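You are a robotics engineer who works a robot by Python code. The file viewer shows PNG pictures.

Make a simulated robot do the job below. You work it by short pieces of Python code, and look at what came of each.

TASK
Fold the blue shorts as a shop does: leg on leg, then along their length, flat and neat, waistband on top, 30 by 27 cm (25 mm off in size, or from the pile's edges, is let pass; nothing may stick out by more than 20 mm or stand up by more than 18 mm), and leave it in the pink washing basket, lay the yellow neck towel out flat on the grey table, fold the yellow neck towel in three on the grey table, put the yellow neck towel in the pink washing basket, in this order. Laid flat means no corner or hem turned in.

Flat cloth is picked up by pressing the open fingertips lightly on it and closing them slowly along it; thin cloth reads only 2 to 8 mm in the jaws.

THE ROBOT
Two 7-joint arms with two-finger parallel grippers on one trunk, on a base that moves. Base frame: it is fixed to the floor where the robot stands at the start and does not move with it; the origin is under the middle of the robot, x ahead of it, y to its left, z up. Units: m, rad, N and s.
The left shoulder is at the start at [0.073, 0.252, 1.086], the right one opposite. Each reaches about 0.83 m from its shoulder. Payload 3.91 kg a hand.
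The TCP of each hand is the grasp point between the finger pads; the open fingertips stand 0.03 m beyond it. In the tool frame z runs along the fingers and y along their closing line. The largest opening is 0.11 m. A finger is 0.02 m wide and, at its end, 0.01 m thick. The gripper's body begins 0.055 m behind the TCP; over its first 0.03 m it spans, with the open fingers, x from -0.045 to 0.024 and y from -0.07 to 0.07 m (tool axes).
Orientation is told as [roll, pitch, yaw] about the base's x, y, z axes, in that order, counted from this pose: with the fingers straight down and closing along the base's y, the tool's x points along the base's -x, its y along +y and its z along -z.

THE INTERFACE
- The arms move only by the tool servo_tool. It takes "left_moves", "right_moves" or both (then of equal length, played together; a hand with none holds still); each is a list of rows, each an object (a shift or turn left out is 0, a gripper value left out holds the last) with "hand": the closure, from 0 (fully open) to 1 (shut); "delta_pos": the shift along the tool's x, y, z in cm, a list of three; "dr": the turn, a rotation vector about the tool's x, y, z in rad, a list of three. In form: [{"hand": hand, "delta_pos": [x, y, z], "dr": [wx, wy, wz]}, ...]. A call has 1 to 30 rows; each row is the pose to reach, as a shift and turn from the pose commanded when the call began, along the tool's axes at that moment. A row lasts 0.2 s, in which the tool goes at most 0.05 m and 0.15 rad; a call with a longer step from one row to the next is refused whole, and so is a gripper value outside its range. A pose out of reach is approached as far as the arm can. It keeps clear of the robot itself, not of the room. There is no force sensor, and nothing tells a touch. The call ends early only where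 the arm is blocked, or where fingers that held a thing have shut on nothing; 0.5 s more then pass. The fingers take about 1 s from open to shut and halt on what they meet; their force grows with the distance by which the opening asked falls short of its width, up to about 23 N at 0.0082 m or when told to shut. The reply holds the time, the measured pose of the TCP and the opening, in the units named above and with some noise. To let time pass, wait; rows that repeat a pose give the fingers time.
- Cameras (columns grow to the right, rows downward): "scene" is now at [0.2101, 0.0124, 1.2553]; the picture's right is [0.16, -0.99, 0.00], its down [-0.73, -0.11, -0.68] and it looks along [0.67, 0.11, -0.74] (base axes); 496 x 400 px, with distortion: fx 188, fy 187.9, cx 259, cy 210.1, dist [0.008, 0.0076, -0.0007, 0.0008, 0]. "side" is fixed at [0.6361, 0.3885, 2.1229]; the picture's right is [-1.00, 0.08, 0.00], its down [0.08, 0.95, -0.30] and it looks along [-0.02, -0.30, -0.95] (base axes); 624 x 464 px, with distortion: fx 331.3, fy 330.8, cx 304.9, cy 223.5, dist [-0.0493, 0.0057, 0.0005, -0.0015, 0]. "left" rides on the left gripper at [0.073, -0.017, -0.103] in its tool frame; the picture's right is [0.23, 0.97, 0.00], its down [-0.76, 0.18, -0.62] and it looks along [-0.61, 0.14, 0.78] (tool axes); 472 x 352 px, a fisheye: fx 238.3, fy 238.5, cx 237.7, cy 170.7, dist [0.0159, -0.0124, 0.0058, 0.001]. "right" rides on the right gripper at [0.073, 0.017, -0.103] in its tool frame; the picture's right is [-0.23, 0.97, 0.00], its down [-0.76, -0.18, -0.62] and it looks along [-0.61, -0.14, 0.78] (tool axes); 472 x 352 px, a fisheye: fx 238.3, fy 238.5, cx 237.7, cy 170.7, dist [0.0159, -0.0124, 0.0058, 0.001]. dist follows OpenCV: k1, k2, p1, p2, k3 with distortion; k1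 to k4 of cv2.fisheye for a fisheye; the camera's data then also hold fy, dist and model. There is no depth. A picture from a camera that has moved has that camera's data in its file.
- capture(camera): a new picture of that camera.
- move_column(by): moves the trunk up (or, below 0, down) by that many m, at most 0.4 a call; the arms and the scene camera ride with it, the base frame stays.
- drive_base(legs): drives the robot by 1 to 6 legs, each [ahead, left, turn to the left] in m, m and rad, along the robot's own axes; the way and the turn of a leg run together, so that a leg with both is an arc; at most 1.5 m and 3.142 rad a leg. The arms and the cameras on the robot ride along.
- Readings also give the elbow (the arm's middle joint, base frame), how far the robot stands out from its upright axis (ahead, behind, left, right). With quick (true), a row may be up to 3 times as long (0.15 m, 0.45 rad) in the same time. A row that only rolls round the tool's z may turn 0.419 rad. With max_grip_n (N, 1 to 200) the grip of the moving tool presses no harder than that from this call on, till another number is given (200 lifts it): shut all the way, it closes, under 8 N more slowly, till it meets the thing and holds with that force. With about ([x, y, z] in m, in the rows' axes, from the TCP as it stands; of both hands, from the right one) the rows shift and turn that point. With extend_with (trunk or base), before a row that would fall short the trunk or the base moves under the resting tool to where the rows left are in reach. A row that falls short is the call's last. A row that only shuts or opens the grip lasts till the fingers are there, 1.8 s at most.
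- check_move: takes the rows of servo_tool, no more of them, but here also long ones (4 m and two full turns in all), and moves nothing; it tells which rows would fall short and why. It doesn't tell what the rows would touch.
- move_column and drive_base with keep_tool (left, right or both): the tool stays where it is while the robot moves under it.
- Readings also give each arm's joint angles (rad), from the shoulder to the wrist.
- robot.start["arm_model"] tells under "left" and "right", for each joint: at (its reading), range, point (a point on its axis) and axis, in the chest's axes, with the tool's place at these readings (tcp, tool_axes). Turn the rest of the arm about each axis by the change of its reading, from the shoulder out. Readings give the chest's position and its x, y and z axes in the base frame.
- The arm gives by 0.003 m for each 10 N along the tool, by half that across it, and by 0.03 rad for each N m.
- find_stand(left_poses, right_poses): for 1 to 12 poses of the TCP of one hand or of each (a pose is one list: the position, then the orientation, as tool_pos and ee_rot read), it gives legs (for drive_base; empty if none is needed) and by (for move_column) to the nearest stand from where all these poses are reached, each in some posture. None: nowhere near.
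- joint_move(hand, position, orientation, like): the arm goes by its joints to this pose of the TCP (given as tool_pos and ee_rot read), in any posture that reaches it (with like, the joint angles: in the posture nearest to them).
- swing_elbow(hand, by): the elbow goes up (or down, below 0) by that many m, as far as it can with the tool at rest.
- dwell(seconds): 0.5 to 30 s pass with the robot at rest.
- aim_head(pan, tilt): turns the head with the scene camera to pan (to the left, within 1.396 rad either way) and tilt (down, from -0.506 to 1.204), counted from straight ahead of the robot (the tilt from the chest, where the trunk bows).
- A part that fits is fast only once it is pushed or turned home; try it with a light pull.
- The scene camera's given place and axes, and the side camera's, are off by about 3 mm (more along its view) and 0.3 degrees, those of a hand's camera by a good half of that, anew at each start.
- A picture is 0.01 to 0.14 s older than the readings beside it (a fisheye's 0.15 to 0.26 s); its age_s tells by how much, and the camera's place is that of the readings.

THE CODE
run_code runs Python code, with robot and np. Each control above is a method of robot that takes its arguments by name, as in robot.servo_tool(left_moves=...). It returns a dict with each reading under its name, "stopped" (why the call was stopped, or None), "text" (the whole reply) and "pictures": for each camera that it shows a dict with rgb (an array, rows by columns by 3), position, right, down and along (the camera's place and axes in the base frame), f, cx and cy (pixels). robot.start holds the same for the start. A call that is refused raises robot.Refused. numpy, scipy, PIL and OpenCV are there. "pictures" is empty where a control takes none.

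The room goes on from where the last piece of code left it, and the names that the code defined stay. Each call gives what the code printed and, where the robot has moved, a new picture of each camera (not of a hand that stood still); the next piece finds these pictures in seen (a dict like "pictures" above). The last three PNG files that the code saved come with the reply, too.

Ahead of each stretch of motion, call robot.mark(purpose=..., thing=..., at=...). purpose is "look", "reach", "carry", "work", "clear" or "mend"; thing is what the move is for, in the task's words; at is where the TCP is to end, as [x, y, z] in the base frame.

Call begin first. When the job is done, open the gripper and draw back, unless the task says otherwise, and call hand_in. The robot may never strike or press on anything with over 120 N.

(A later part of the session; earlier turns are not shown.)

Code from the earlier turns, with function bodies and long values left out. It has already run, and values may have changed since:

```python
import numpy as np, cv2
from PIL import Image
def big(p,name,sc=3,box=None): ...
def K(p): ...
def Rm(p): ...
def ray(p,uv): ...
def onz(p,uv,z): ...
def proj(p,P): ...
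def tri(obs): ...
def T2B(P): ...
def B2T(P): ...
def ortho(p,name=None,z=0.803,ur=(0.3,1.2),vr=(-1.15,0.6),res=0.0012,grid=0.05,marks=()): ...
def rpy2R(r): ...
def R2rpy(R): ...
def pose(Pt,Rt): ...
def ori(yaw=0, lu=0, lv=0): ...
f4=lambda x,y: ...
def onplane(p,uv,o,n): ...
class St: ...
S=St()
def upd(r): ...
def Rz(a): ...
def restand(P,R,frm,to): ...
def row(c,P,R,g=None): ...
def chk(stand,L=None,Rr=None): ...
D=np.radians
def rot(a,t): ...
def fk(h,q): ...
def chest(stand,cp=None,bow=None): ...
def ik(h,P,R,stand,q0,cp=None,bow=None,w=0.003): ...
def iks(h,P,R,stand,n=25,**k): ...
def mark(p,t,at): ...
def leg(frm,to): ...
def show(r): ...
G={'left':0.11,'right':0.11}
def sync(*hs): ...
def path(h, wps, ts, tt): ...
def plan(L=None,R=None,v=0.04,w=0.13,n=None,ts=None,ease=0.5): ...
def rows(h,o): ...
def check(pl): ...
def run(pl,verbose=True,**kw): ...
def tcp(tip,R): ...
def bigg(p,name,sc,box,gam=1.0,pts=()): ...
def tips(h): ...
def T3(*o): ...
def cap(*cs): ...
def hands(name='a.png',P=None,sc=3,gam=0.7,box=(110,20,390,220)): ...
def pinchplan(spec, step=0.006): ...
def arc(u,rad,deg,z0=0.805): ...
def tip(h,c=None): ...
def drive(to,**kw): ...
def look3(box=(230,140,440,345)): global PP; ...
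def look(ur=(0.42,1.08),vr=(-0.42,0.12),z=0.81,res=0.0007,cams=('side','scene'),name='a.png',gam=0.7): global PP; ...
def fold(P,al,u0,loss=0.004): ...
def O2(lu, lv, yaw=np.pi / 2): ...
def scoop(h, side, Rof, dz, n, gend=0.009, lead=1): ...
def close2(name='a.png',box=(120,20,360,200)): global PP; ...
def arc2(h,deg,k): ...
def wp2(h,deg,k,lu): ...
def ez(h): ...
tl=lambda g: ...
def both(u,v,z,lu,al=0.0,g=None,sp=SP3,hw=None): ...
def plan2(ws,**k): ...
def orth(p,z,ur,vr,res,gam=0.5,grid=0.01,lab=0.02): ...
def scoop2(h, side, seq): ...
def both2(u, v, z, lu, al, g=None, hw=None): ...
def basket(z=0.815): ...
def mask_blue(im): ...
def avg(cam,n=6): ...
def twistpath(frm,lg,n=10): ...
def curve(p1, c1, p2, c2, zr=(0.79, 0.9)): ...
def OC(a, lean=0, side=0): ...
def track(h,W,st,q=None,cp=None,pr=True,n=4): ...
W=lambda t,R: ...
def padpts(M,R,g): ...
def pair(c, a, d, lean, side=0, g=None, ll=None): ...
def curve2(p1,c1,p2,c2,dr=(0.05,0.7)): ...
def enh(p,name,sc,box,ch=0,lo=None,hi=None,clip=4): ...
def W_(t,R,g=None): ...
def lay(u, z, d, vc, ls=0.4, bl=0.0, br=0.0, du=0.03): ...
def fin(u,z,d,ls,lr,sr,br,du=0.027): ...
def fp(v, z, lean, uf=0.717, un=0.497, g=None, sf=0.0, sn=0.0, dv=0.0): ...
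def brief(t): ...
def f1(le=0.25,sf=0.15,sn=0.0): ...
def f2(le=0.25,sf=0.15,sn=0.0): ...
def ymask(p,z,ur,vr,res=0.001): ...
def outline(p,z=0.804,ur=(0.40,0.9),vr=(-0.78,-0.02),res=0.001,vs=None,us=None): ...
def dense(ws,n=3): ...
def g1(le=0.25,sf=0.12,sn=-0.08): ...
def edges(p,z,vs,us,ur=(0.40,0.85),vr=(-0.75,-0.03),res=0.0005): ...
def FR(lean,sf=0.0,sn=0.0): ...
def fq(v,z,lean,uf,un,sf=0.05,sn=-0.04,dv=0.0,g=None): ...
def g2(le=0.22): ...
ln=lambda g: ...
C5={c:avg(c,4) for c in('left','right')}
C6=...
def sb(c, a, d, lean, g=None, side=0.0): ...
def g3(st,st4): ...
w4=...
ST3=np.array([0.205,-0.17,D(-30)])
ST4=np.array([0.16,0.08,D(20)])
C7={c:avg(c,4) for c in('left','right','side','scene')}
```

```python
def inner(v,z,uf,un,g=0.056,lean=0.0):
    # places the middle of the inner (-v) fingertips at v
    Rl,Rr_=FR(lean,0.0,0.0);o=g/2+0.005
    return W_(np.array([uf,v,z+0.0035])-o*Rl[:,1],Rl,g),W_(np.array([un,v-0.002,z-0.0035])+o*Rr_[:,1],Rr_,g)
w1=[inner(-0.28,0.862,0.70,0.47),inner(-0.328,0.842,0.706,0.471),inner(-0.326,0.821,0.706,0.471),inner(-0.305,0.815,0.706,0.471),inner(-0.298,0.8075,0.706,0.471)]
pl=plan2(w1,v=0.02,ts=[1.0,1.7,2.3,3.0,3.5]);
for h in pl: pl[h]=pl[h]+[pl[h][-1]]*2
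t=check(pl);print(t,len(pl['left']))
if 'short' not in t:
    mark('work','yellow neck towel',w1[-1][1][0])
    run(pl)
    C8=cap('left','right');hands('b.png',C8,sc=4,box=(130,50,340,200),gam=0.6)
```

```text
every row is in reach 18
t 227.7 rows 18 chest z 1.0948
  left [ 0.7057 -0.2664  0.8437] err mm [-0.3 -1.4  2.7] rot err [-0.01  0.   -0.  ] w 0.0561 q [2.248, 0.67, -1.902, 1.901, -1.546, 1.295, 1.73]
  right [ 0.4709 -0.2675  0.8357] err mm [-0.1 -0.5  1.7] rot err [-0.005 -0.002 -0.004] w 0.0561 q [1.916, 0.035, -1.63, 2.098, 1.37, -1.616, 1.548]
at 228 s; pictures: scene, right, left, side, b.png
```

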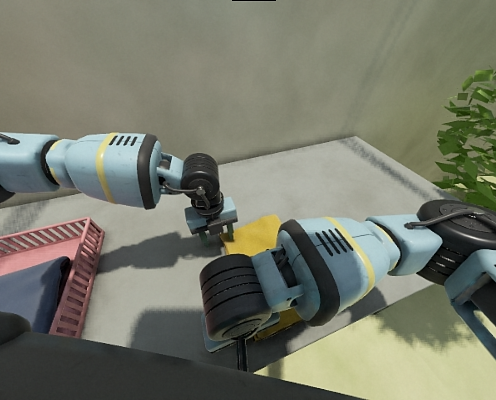

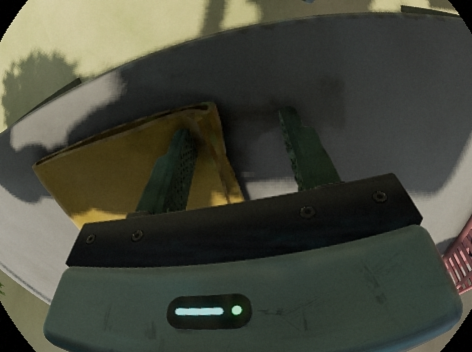

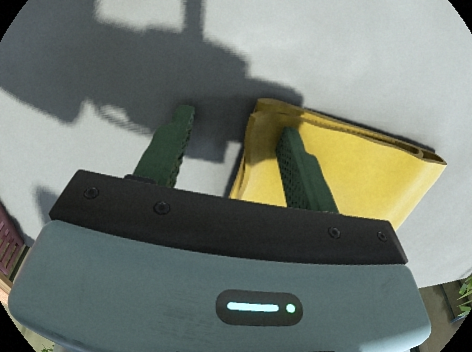

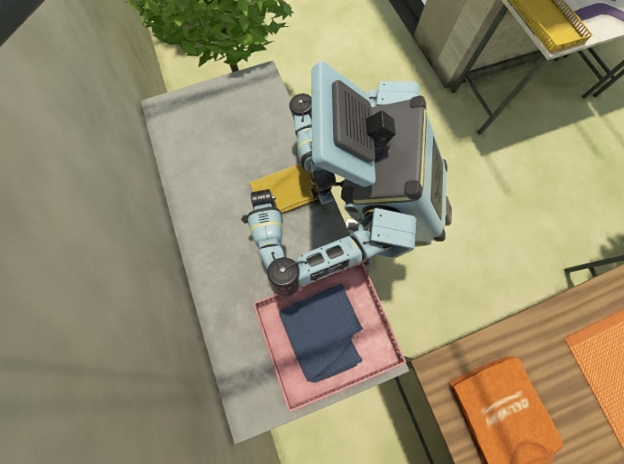

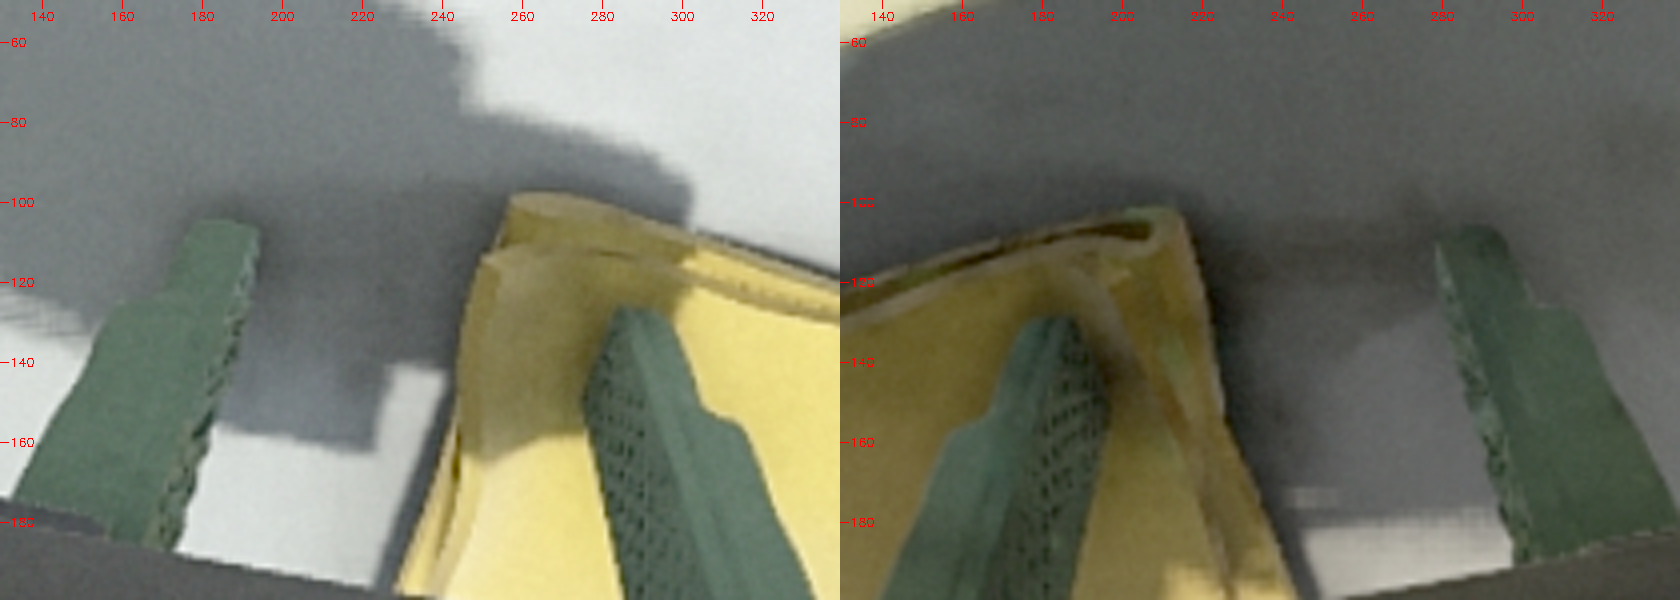

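```python
print(B2T(onz(C8['left'],[(257,99),(250,125),(243,160),(446,163)],0.811)).round(4))
print(B2T(onz(C8['left'],[(254,115),(250,140)],0.825)).round(4))
w=[inner(-0.292,0.836,0.706,0.471)]
pl=plan2(w,v=0.02);run(pl)
C9={c:avg(c,4) for c in('left','right','side')}
hands('b.png',C9,sc=4,box=(130,50,340,200),gam=0.6)
ortho(C9['side'],'a.png',z=0.812,ur=(0.40,0.80),vr=(-0.6,-0.2),res=0.0006)
for h,z in(('left',0.812),('right',0.805)):
    print(h);edges(C9[h],z,[-0.3,-0.34,-0.38,-0.42,-0.46],[0.72,0.70,0.68,0.66,0.52,0.5,0.48,0.46])
```

```text
[[ 0.7297 -0.2728  0.811 ]
 [ 0.7115 -0.2732  0.811 ]
 [ 0.6836 -0.2754  0.811 ]
 [ 0.7267 -0.4677  0.811 ]]
[[ 0.7251 -0.2711  0.825 ]
 [ 0.7087 -0.2731  0.825 ]]
t 228.5 rows 2 chest z 1.0953
  left [ 0.7056 -0.2581  0.8691] err mm [-0.4  0.9 -0.4] rot err [-0.002  0.    -0.   ] w 0.0559 q [2.29, 0.696, -1.878, 1.925, -1.503, 1.344, 1.721]
  right [ 0.4707 -0.2609  0.8625] err mm [-0.3  0.1  0. ] rot err [ 0.002 -0.    -0.004] w 0.0559 q [1.958, 0.016, -1.576, 2.101, 1.438, -1.637, 1.566]
left
  v -0.300: u 0.6225-0.7270
  v -0.340: u 0.6745-0.7270
  v -0.380: u 0.6340-0.7270
  v -0.420: u 0.6220-0.7250
  u 0.720: v -0.2710..-0.4370
  u 0.700: v -0.2700..-0.4390
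  u 0.680: v -0.2710..-0.4370
  u 0.660: v -0.2700..-0.4355
right
  v -0.300: u 0.4485-0.5635
  v -0.340: u 0.4475-0.4945
  v -0.380: u 0.4490-0.5360
  v -0.420: u 0.4510-0.5635
  v -0.460: u 0.4555-0.5635
  u 0.520: v -0.2760..-0.4660
  u 0.500: v -0.2775..-0.4645
  u 0.480: v -0.2775..-0.4645
  u 0.460: v -0.2735..-0.4650
at 228 s; pictures: scene, right, left, side, b.png, a.png
```

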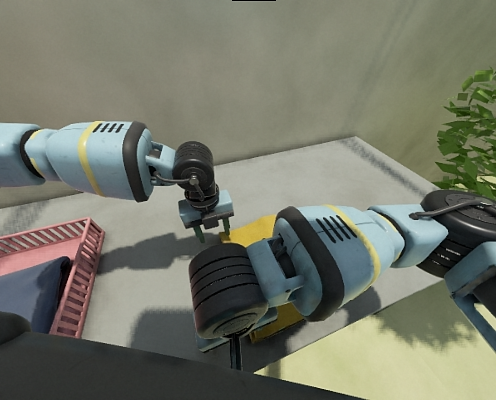

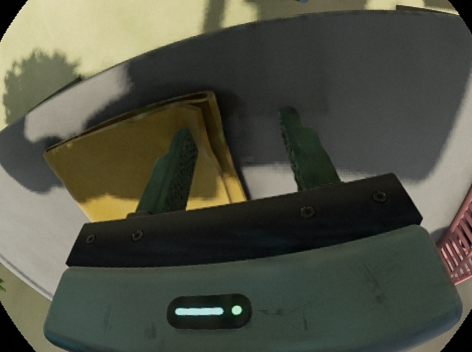

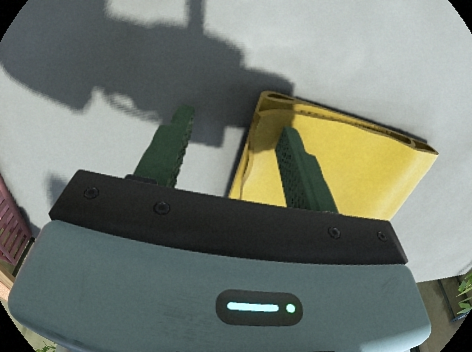

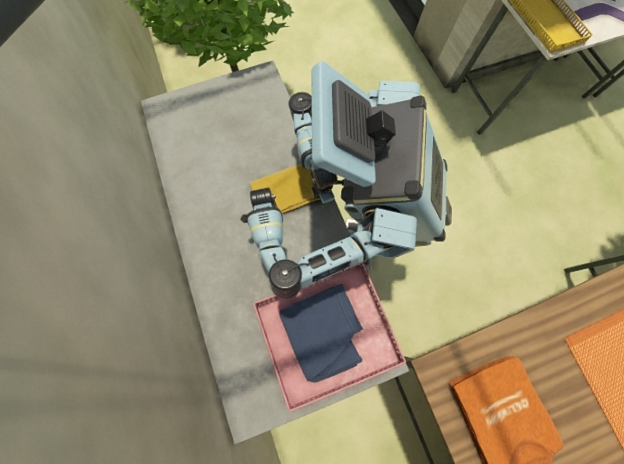

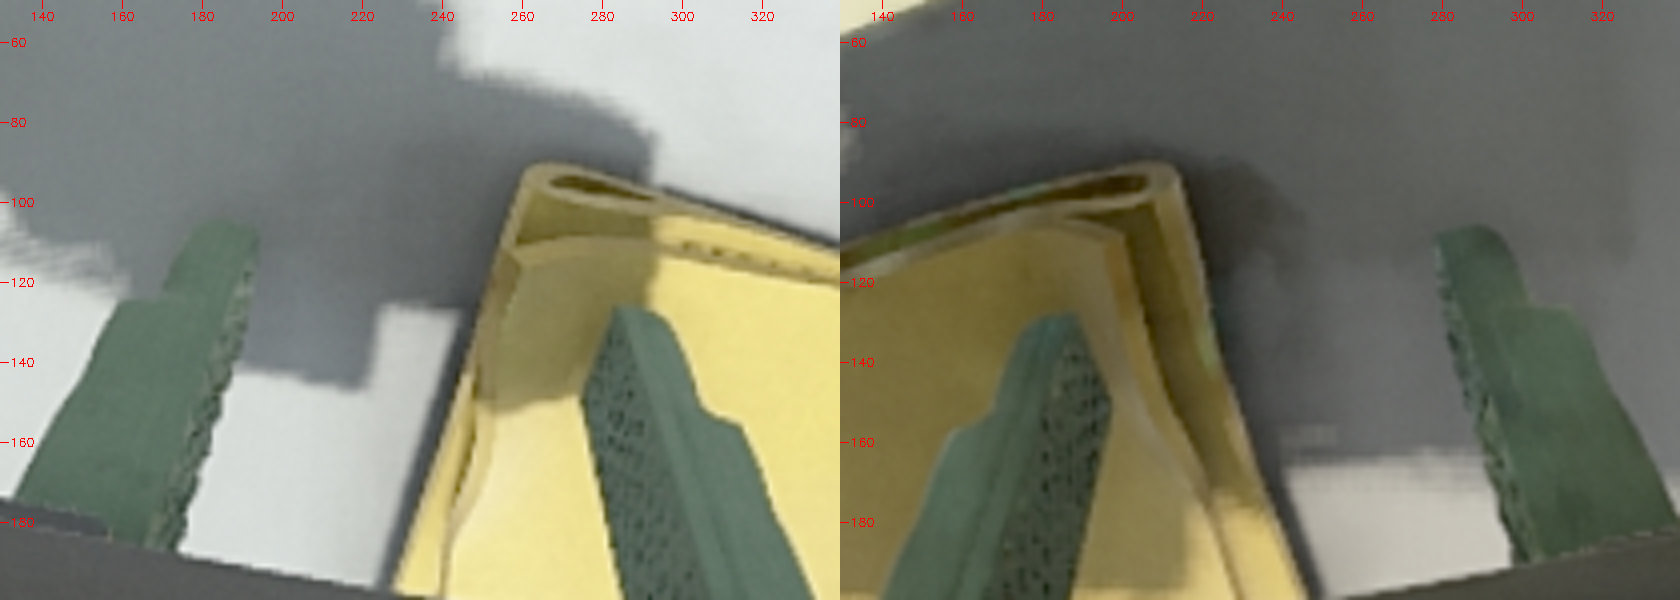

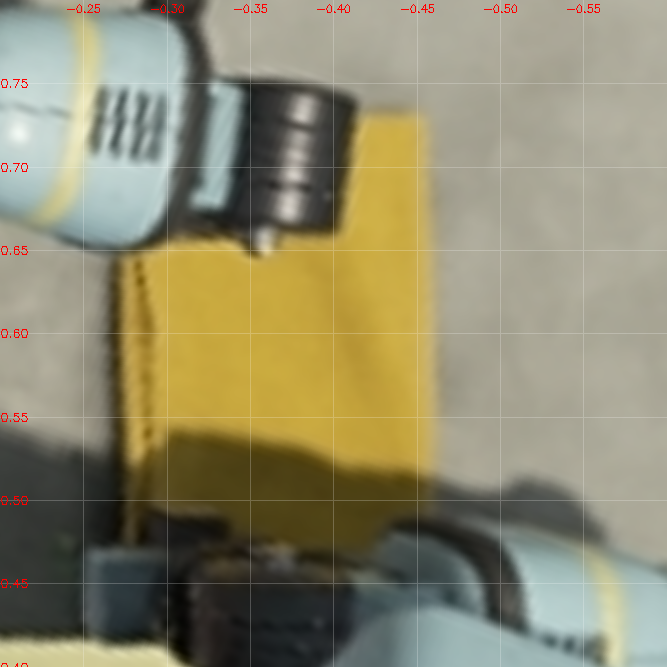

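```python
r=robot.dwell(seconds=2.0);upd(r)
Rl,Rr_=FR(-0.18,0,0)
ML=np.array([0.685,-0.287,0.8072]);MR=np.array([0.493,-0.294,0.7997])
pl=plan(L=[W_(ML+[0.003,0.001,0.03],Rl,0.052),W_(ML+[0,0,0.012],Rl,0.052),W_(ML,Rl,0.052)],R=[W_(MR+[-0.003,0.001,0.03],Rr_,0.052),W_(MR+[0,0,0.012],Rr_,0.052),W_(MR,Rr_,0.052)],v=0.02,ts=[0.5,0.75,1]);t=check(pl);print(t,len(pl['left']))
if 'short' not in t:
    mark('reach','yellow neck towel',tcp(MR,Rr_))
    run(pl)
    C2=cap('left','right');hands('b.png',C2,sc=4,box=(130,50,340,200),gam=0.6)
```

```text
every row is in reach 3
t 231.5 rows 3 chest z 1.0961
  left [ 0.6852 -0.2816  0.8397] err mm [ 0.2 -0.   3. ] rot err [-0.003  0.002 -0.002] w 0.0526 q [2.21, 0.717, -1.881, 1.998, -1.642, 1.14, 1.805]
  right [ 0.4933 -0.2885  0.8323] err mm [0.3 0.1 3.1] rot err [-0.    -0.001 -0.004] w 0.0517 q [1.974, -0.016, -1.686, 1.995, 1.391, -1.702, 1.504]
at 231 s; pictures: scene, right, left, side, b.png
```

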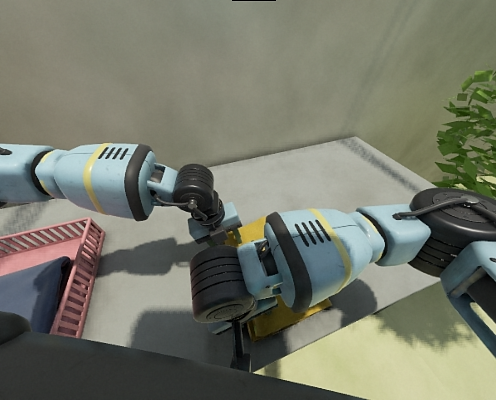

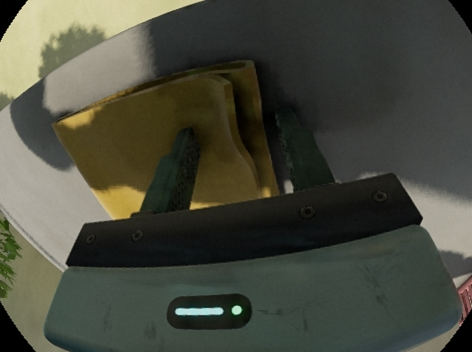

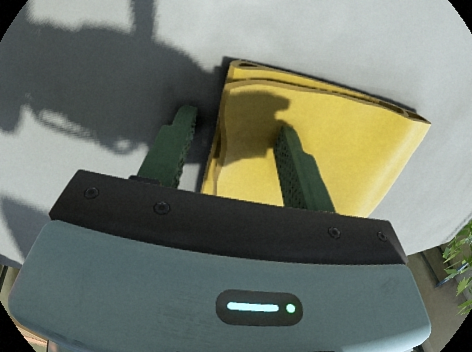

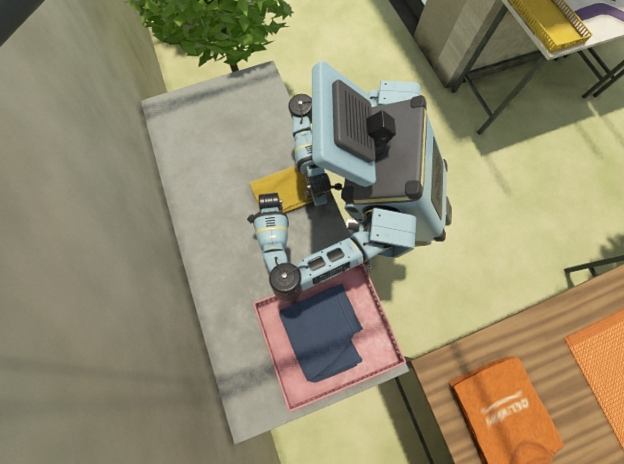

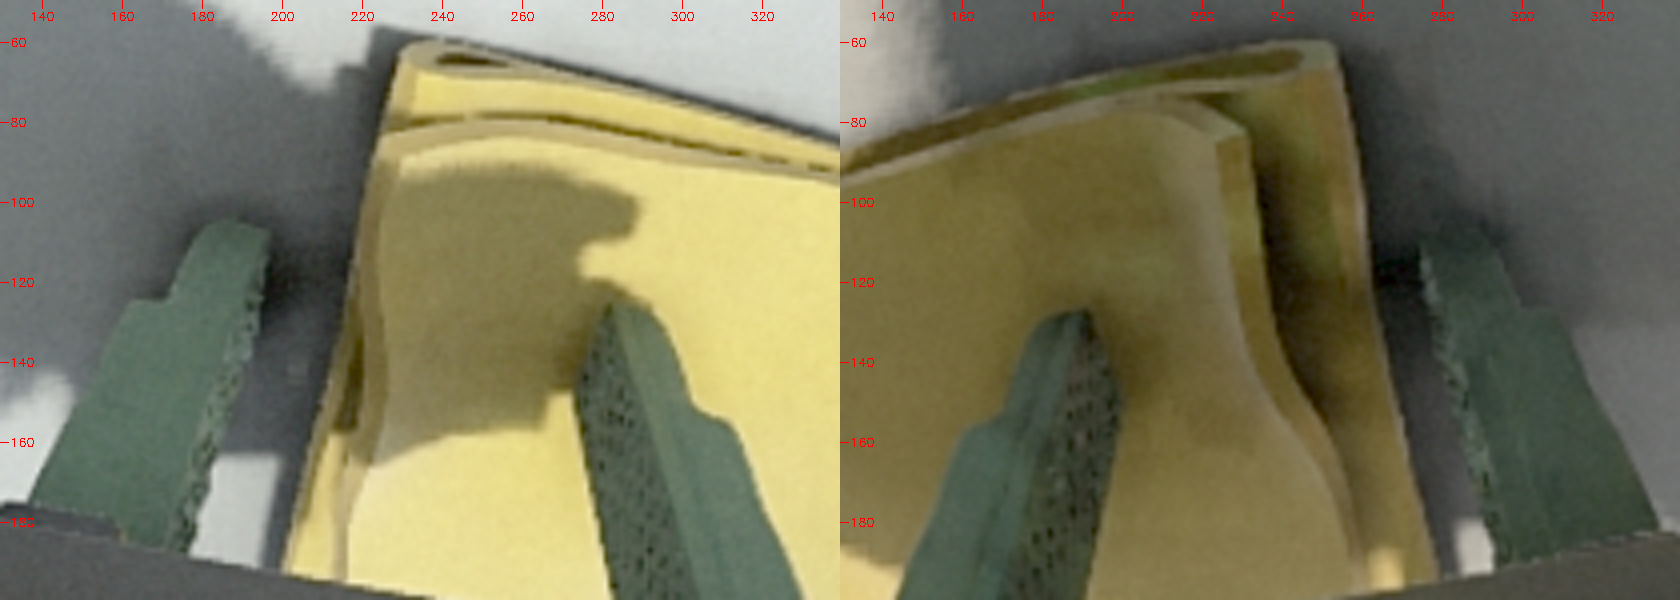

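```python
ln=lambda g:-min(0.42,np.arcsin(0.0103/(g+0.006)))
pl={'left':scoop('left',1,lambda g:FR(ln(g),0,0)[0],0.0005,8,gend=0.009,lead=0),'right':scoop('right',-1,lambda g:FR(ln(g),0,0)[1],0.0005,8,gend=0.009,lead=0)}
t=check(pl);print(t)
if 'short' not in t:
    run(pl);print(tip('left'),tip('right'))
    C3=cap('left','right');hands('b.png',C3,sc=4,box=(130,30,340,200),gam=0.6)
```

```text
every row is in reach
t 233.8 rows 11 chest z 1.0954
  left [ 0.684  -0.2963  0.8414] err mm [-1.  -0.   3.5] rot err [-0.009  0.002 -0.   ] w 0.0081 q [2.154, 0.813, -1.855, 2.07, -1.773, 0.916, 1.831]
  right [ 0.4928 -0.3019  0.8316] err mm [-0.2  1.3  1.2] rot err [-0.002 -0.002  0.003] w 0.0087 q [2.124, -0.143, -1.829, 1.932, 1.487, -1.744, 1.56]
[ 0.68391585 -0.30875577  0.81411859] [ 0.49288751 -0.31420412  0.80423191]
at 234 s; pictures: scene, right, left, side, b.png
```

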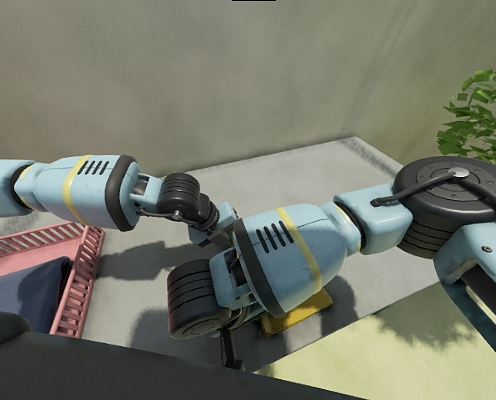

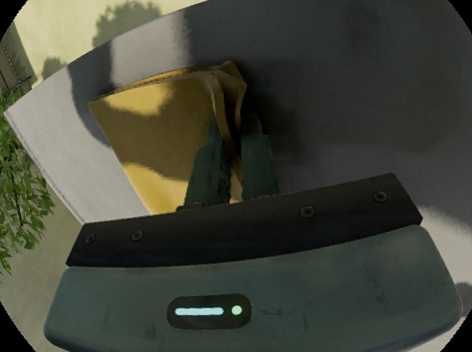

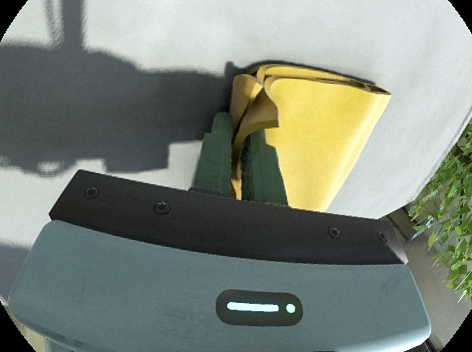

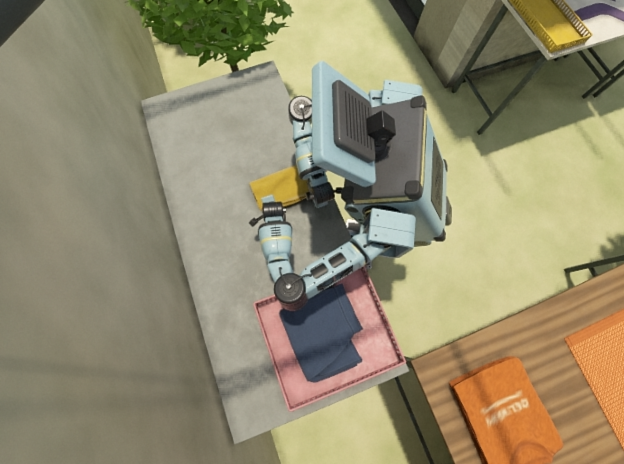

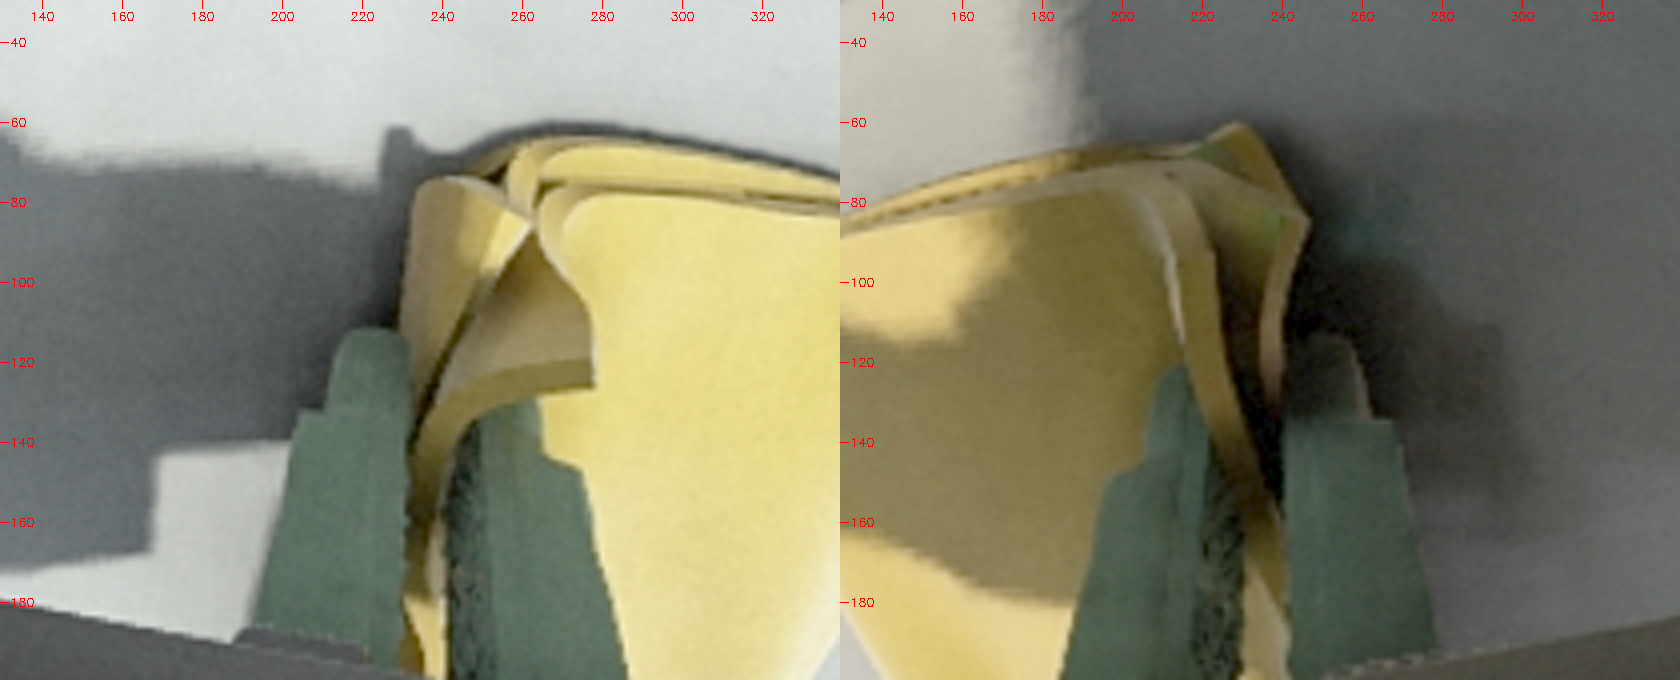

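```python
Pc,_=restand([0.70,0.225,1.05],np.eye(3),ST4,S.base);a=D(90)+S.base[2]-ST4[2];print(Pc,np.degrees(a))
ws=[sb([0.589,-0.318,0.835],0,0.188,0.4),sb([0.595,-0.345,0.90],a*0.12,0.187,0.3),sb([0.615,-0.37,0.985],a*0.5,0.187,0.2),sb(Pc,a,0.187,0.15)]
pl=plan2(ws,v=0.028);t=check(pl);print(t,len(pl['left']))
if 'short' not in t:
    mark('carry','yellow neck towel',sb([0.635,0.235,0.83],D(90),0.186,0.45)[1][0])
    run(pl)
    D0=cap();hands('b.png',D0,sc=3,box=(100,0,380,220),gam=0.6)
    bigg(D0['scene'],'a.png',4,(130,90,400,300),0.8)
    ortho(D0['side'],'c.png',z=0.815,ur=(0.40,0.90),vr=(0.0,0.48),res=0.0006)
```

```text
[ 0.66018311 -0.48805631  1.05      ] 40.14889887368411
every row is in reach 15
t 237.3 rows 15 chest z 1.0944
  left [ 0.7291 -0.4242  1.0834] err mm [ 0.3  0.2 -0.3] rot err [ 0.    -0.006 -0.003] w 0.0076 q [2.56, 0.22, -1.705, 1.246, -1.243, 1.564, 2.232]
  right [ 0.5859 -0.5459  1.075 ] err mm [ 0.  -1.  -0.7] rot err [ 0.004  0.003 -0.005] w 0.008 q [2.47, 0.524, -1.513, 1.672, 1.763, -1.763, -0.054]
at 240 s; pictures: scene, right, left, side, b.png, a.png, c.png
```

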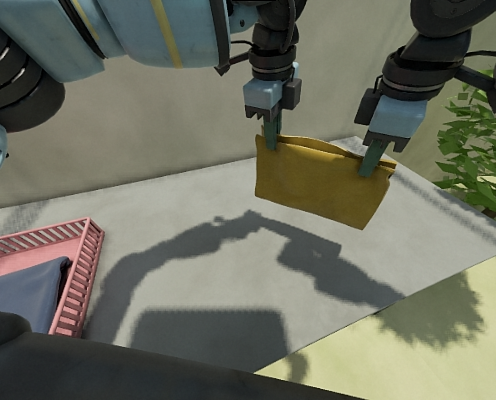

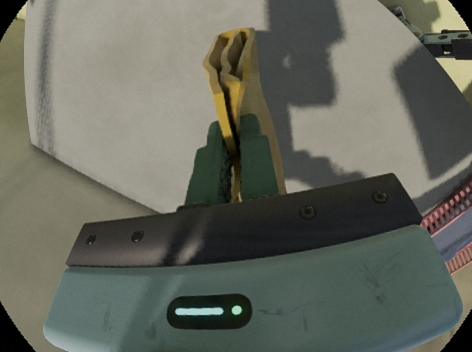

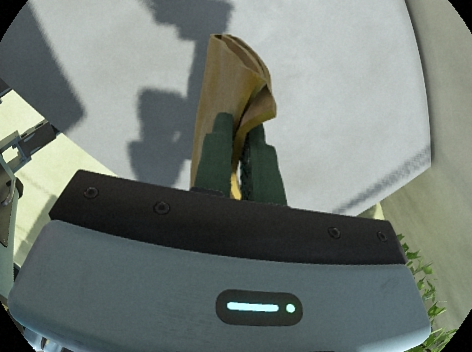

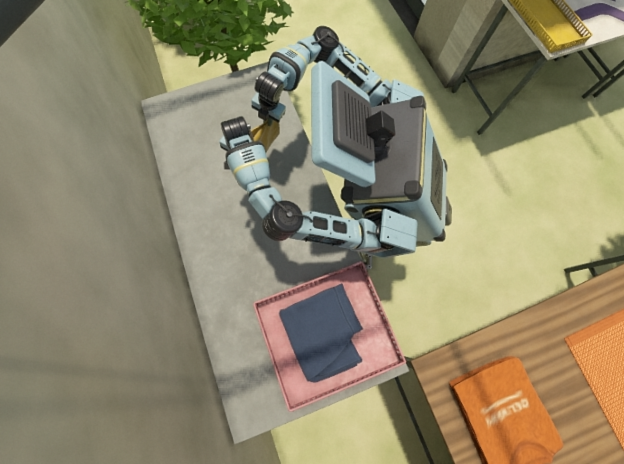

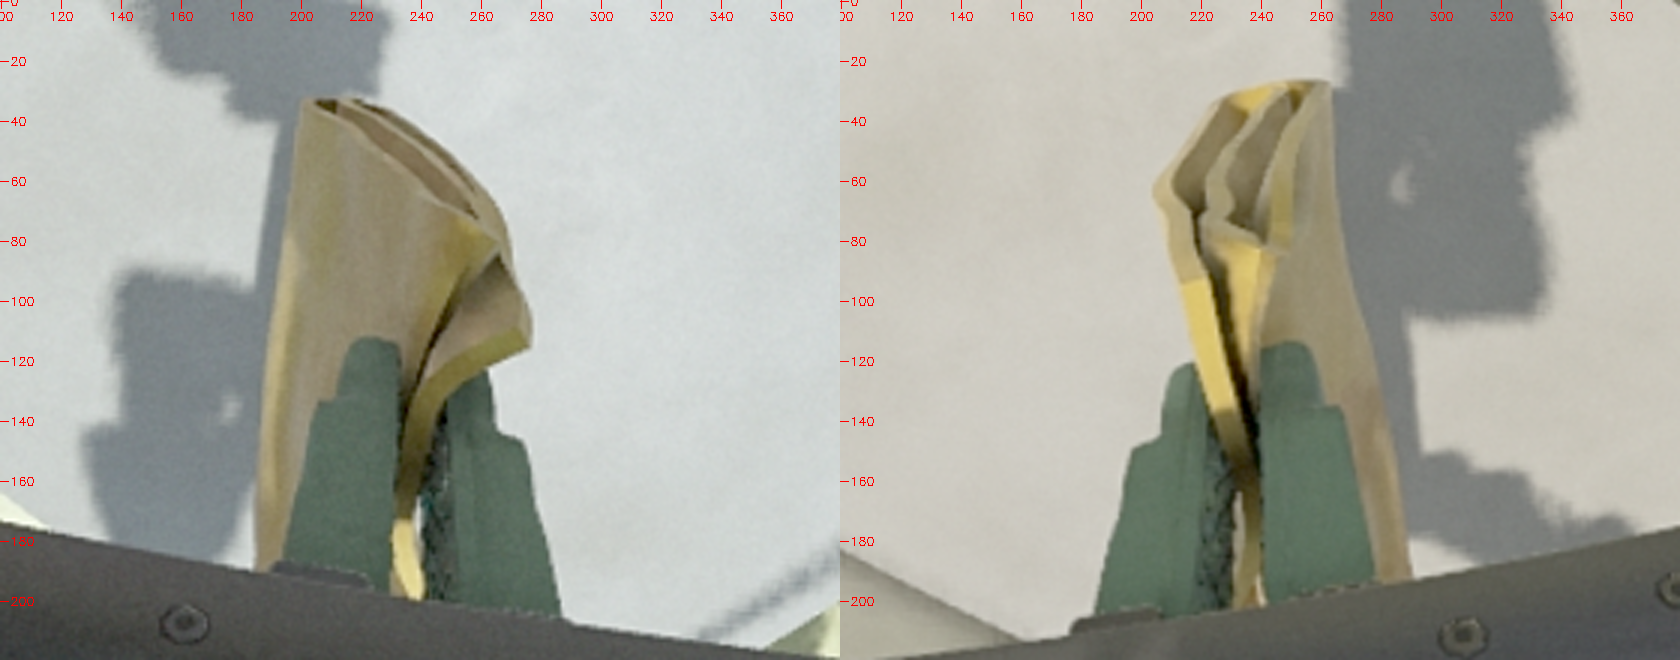

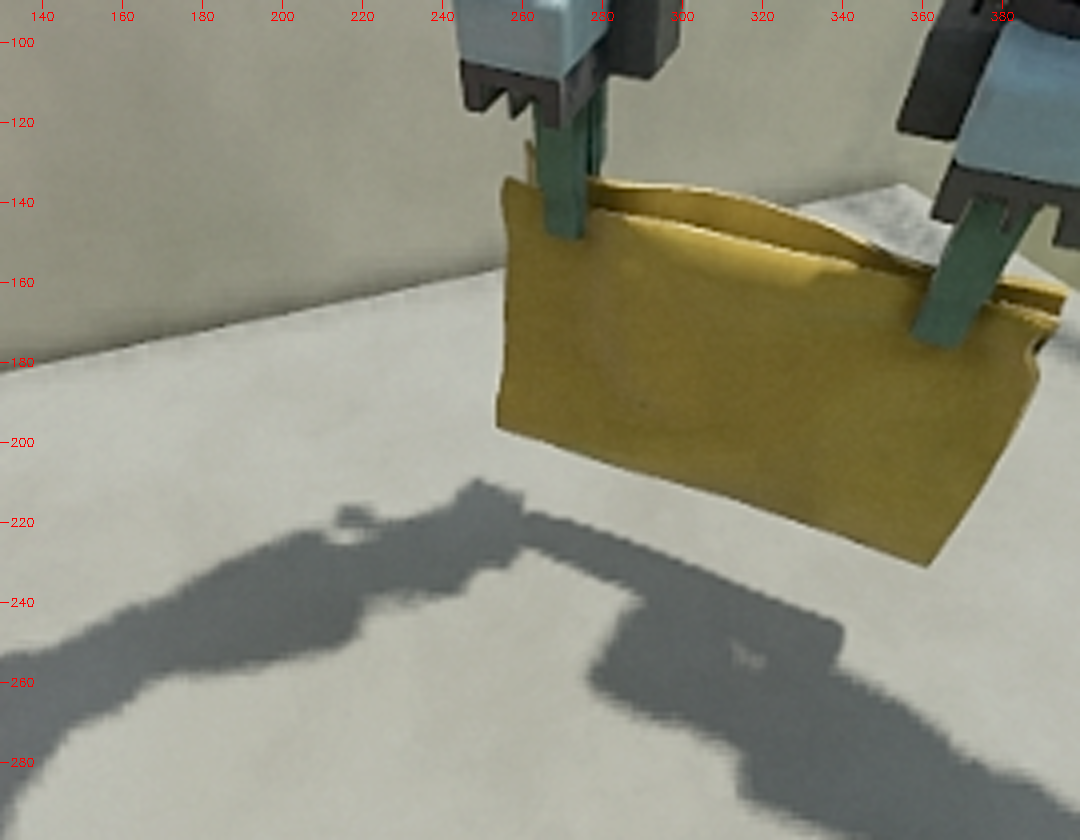

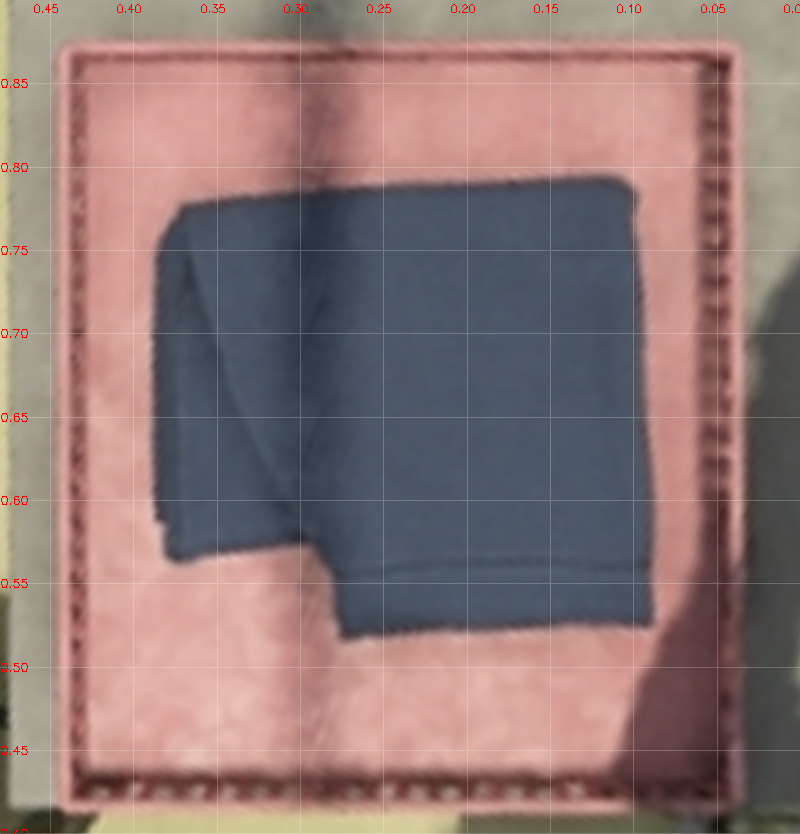

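```python
print('bottom',T3((D0['scene'],(253.5,196)),(D0['left'],(202,33))),T3((D0['scene'],(361,231)),(D0['right'],(262,27))))
l1=leg(S.base,ST4)
for s in twistpath(S.base,l1,4): print(s.round(3),restand(S.left[0],np.eye(3),S.base,s)[0].round(3),restand(B2T(S.r['left_elbow']),np.eye(3),S.base,s)[0].round(3))
r=drive(ST4)
D1=cap();bigg(D1['scene'],'a.png',4,(130,90,420,340),0.8);print(tip('left'),tip('right'))
```

```text
bottom (array([ 0.7433, -0.3819,  0.9066]), [0.0007, 0.0007]) (array([ 0.5423, -0.5665,  0.9123]), [0.0024, 0.0024])
[ 0.201 -0.169 -0.521] [ 0.729 -0.424  1.083] [ 0.673 -0.1    1.225]
[ 0.212 -0.105 -0.303] [ 0.782 -0.24   1.083] [0.657 0.064 1.225]
[ 0.208 -0.04  -0.086] [ 0.794 -0.049  1.083] [0.607 0.221 1.225]
[0.191 0.023 0.132] [0.765 0.14  1.083] [0.524 0.364 1.225]
[0.16  0.08  0.349] [0.696 0.319 1.083] [0.411 0.485 1.225]
t 243.1 stopped None base [0.1604 0.0786 0.337 ] chest [0.1798, 0.1543, 1.0945]
  left [0.7001 0.3102 1.0833] rpy [ 0.146  0.    -1.585] w 0.0073 q [2.559, 0.218, -1.703, 1.237, -1.237, 1.569, 2.232]
  right [0.697  0.1223 1.0754] rpy [-0.148  0.     1.55 ] w 0.008 q [2.471, 0.524, -1.513, 1.676, 1.761, -1.763, -0.052]
[]
[0.70441794 0.31009403 1.05361917] [0.70140992 0.12224953 1.04572796]
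at 245 s; pictures: scene, right, left, side, a.png
```

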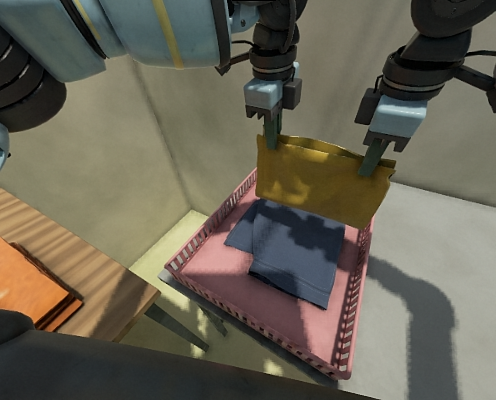

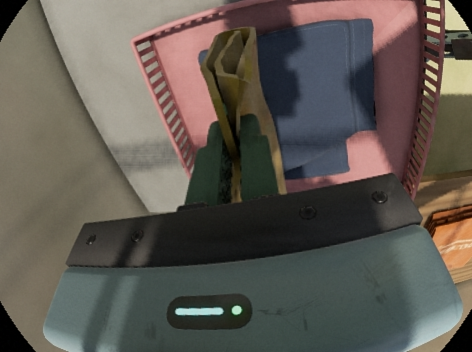

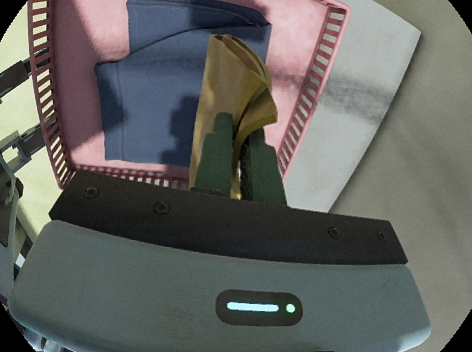

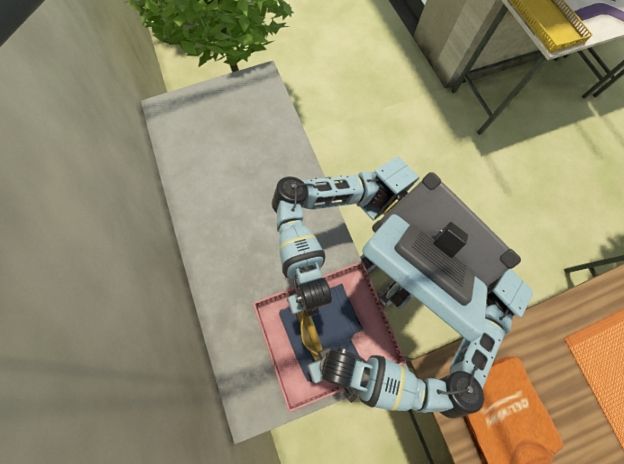

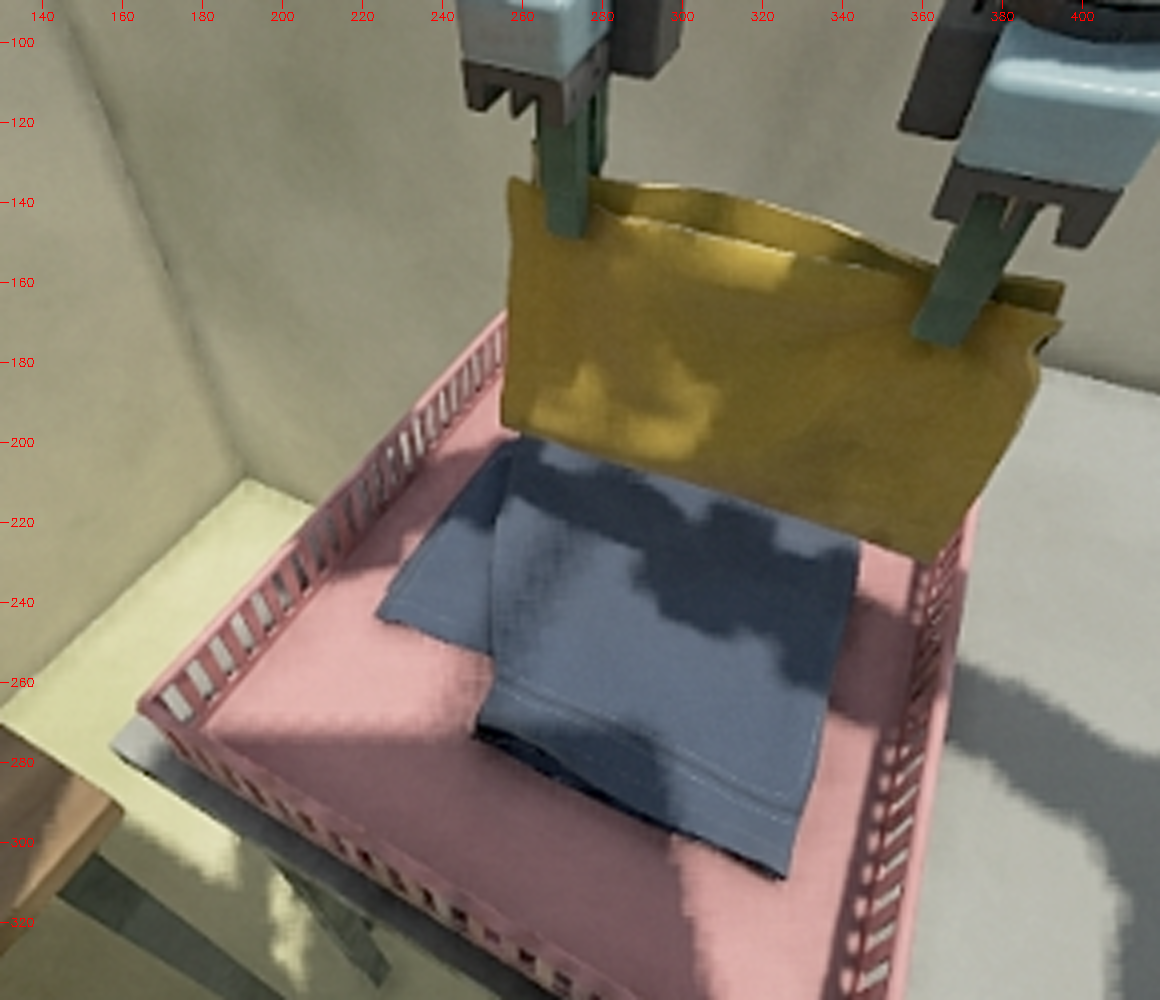

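```python
a=D(92.5);vc=0.238
ws=[sb([0.765,0.23,1.0],D(91),0.187,0.2),sb([0.783,vc,0.963],a,0.187,0.25),sb([0.745,vc,0.949],a,0.187,0.35),sb([0.70,vc,0.921],a,0.187,0.42),sb([0.652,vc,0.876],a,0.187,0.44),sb([0.626,vc,0.845],a,0.187,0.42),sb([0.62,vc,0.834],a,0.187,0.42)]
pl=plan2(ws,v=0.022);t=check(pl);print(t,len(pl['left']))
if 'short' not in t:
    run(pl)
    D2=cap();hands('b.png',D2,sc=3,box=(60,0,420,220),gam=0.6)
    ims=[]
    for c in('side','scene'):
        ortho(D2[c],'a.png',z=0.825,ur=(0.40,0.90),vr=(0.0,0.48),res=0.0007);ims.append(np.array(Image.open('a.png')))
    Image.fromarray(np.hstack(ims)).save('a.png')
```

```text
every row is in reach 19
t 249.2 rows 19 chest z 1.0902
  left [0.6033 0.3305 0.8661] err mm [-0.4 -0.4  0.7] rot err [ 0.002 -0.002  0.   ] w 0.0073 q [2.389, 0.532, -2.012, 2.073, -1.946, 1.077, 2.946]
  right [0.6113 0.1441 0.8582] err mm [-0.6  0.1  0.8] rot err [ 0.002  0.001 -0.   ] w 0.008 q [2.185, 0.435, -1.801, 2.162, 1.134, -1.559, 0.487]
at 249 s; pictures: scene, right, left, side, a.png
```

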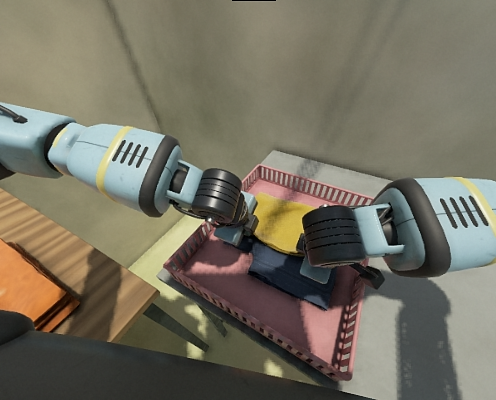

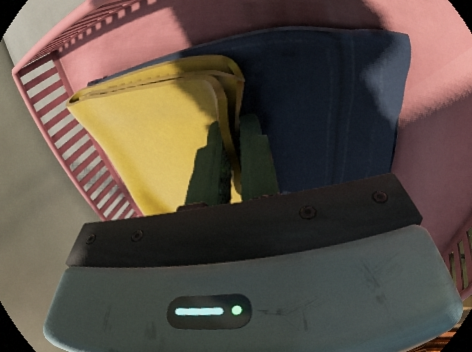

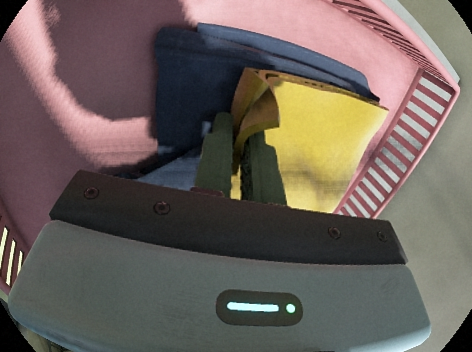

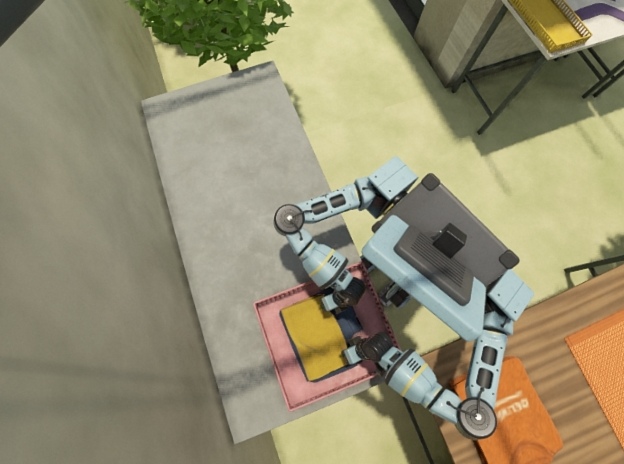

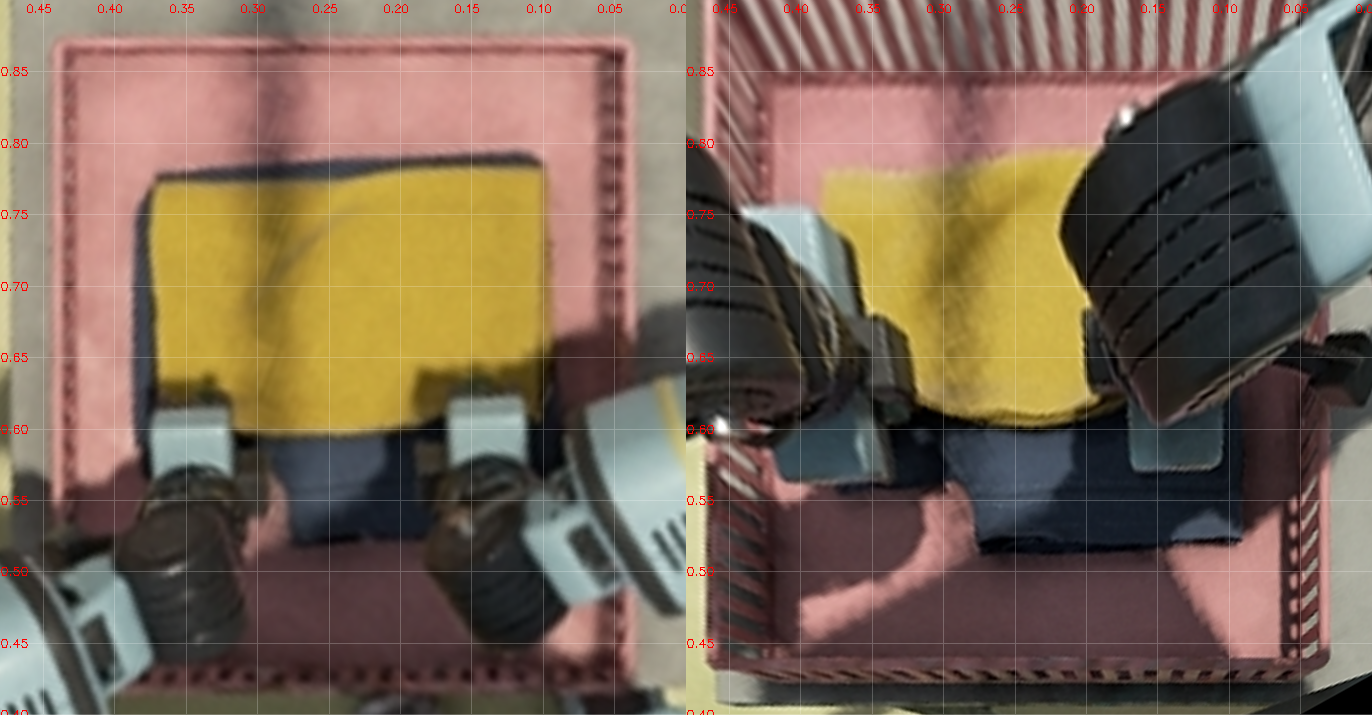

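```python
G['left']=0.0073;G['right']=0.008
gs=[0.015,0.025,0.037,0.05,0.062,0.066];ls=[0.40,0.32,0.24,0.18,0.14,0.13]
pl={'left':scoop2('left',1,[(g,g,sb([0,0,0],a,0.187,l)[0][1]) for g,l in zip(gs,ls)]),'right':scoop2('right',-1,[(g,g,sb([0,0,0],a,0.187,l)[1][1]) for g,l in zip(gs,ls)])}
t=check(pl);print(t)
if 'short' not in t:
    mark('clear','yellow neck towel',pl['right'][-1][0])
    run(pl)
    D3=cap();hands('b.png',D3,sc=3,box=(90,20,390,220),gam=0.6)
```

```text
every row is in reach
t 250.8 rows 6 chest z 1.0902
  left [0.5829 0.3293 0.865 ] err mm [ 0.2 -0.6  0. ] rot err [0.002 0.001 0.   ] w 0.0664 q [2.381, 0.497, -1.967, 1.95, -1.569, 1.187, 2.709]
  right [0.5908 0.1432 0.8571] err mm [-0.4  0.1  0. ] rot err [ 0.003  0.001 -0.002] w 0.0662 q [2.133, 0.482, -1.702, 2.086, 1.401, -1.496, 0.339]
at 251 s; pictures: scene, right, left, side, b.png
```

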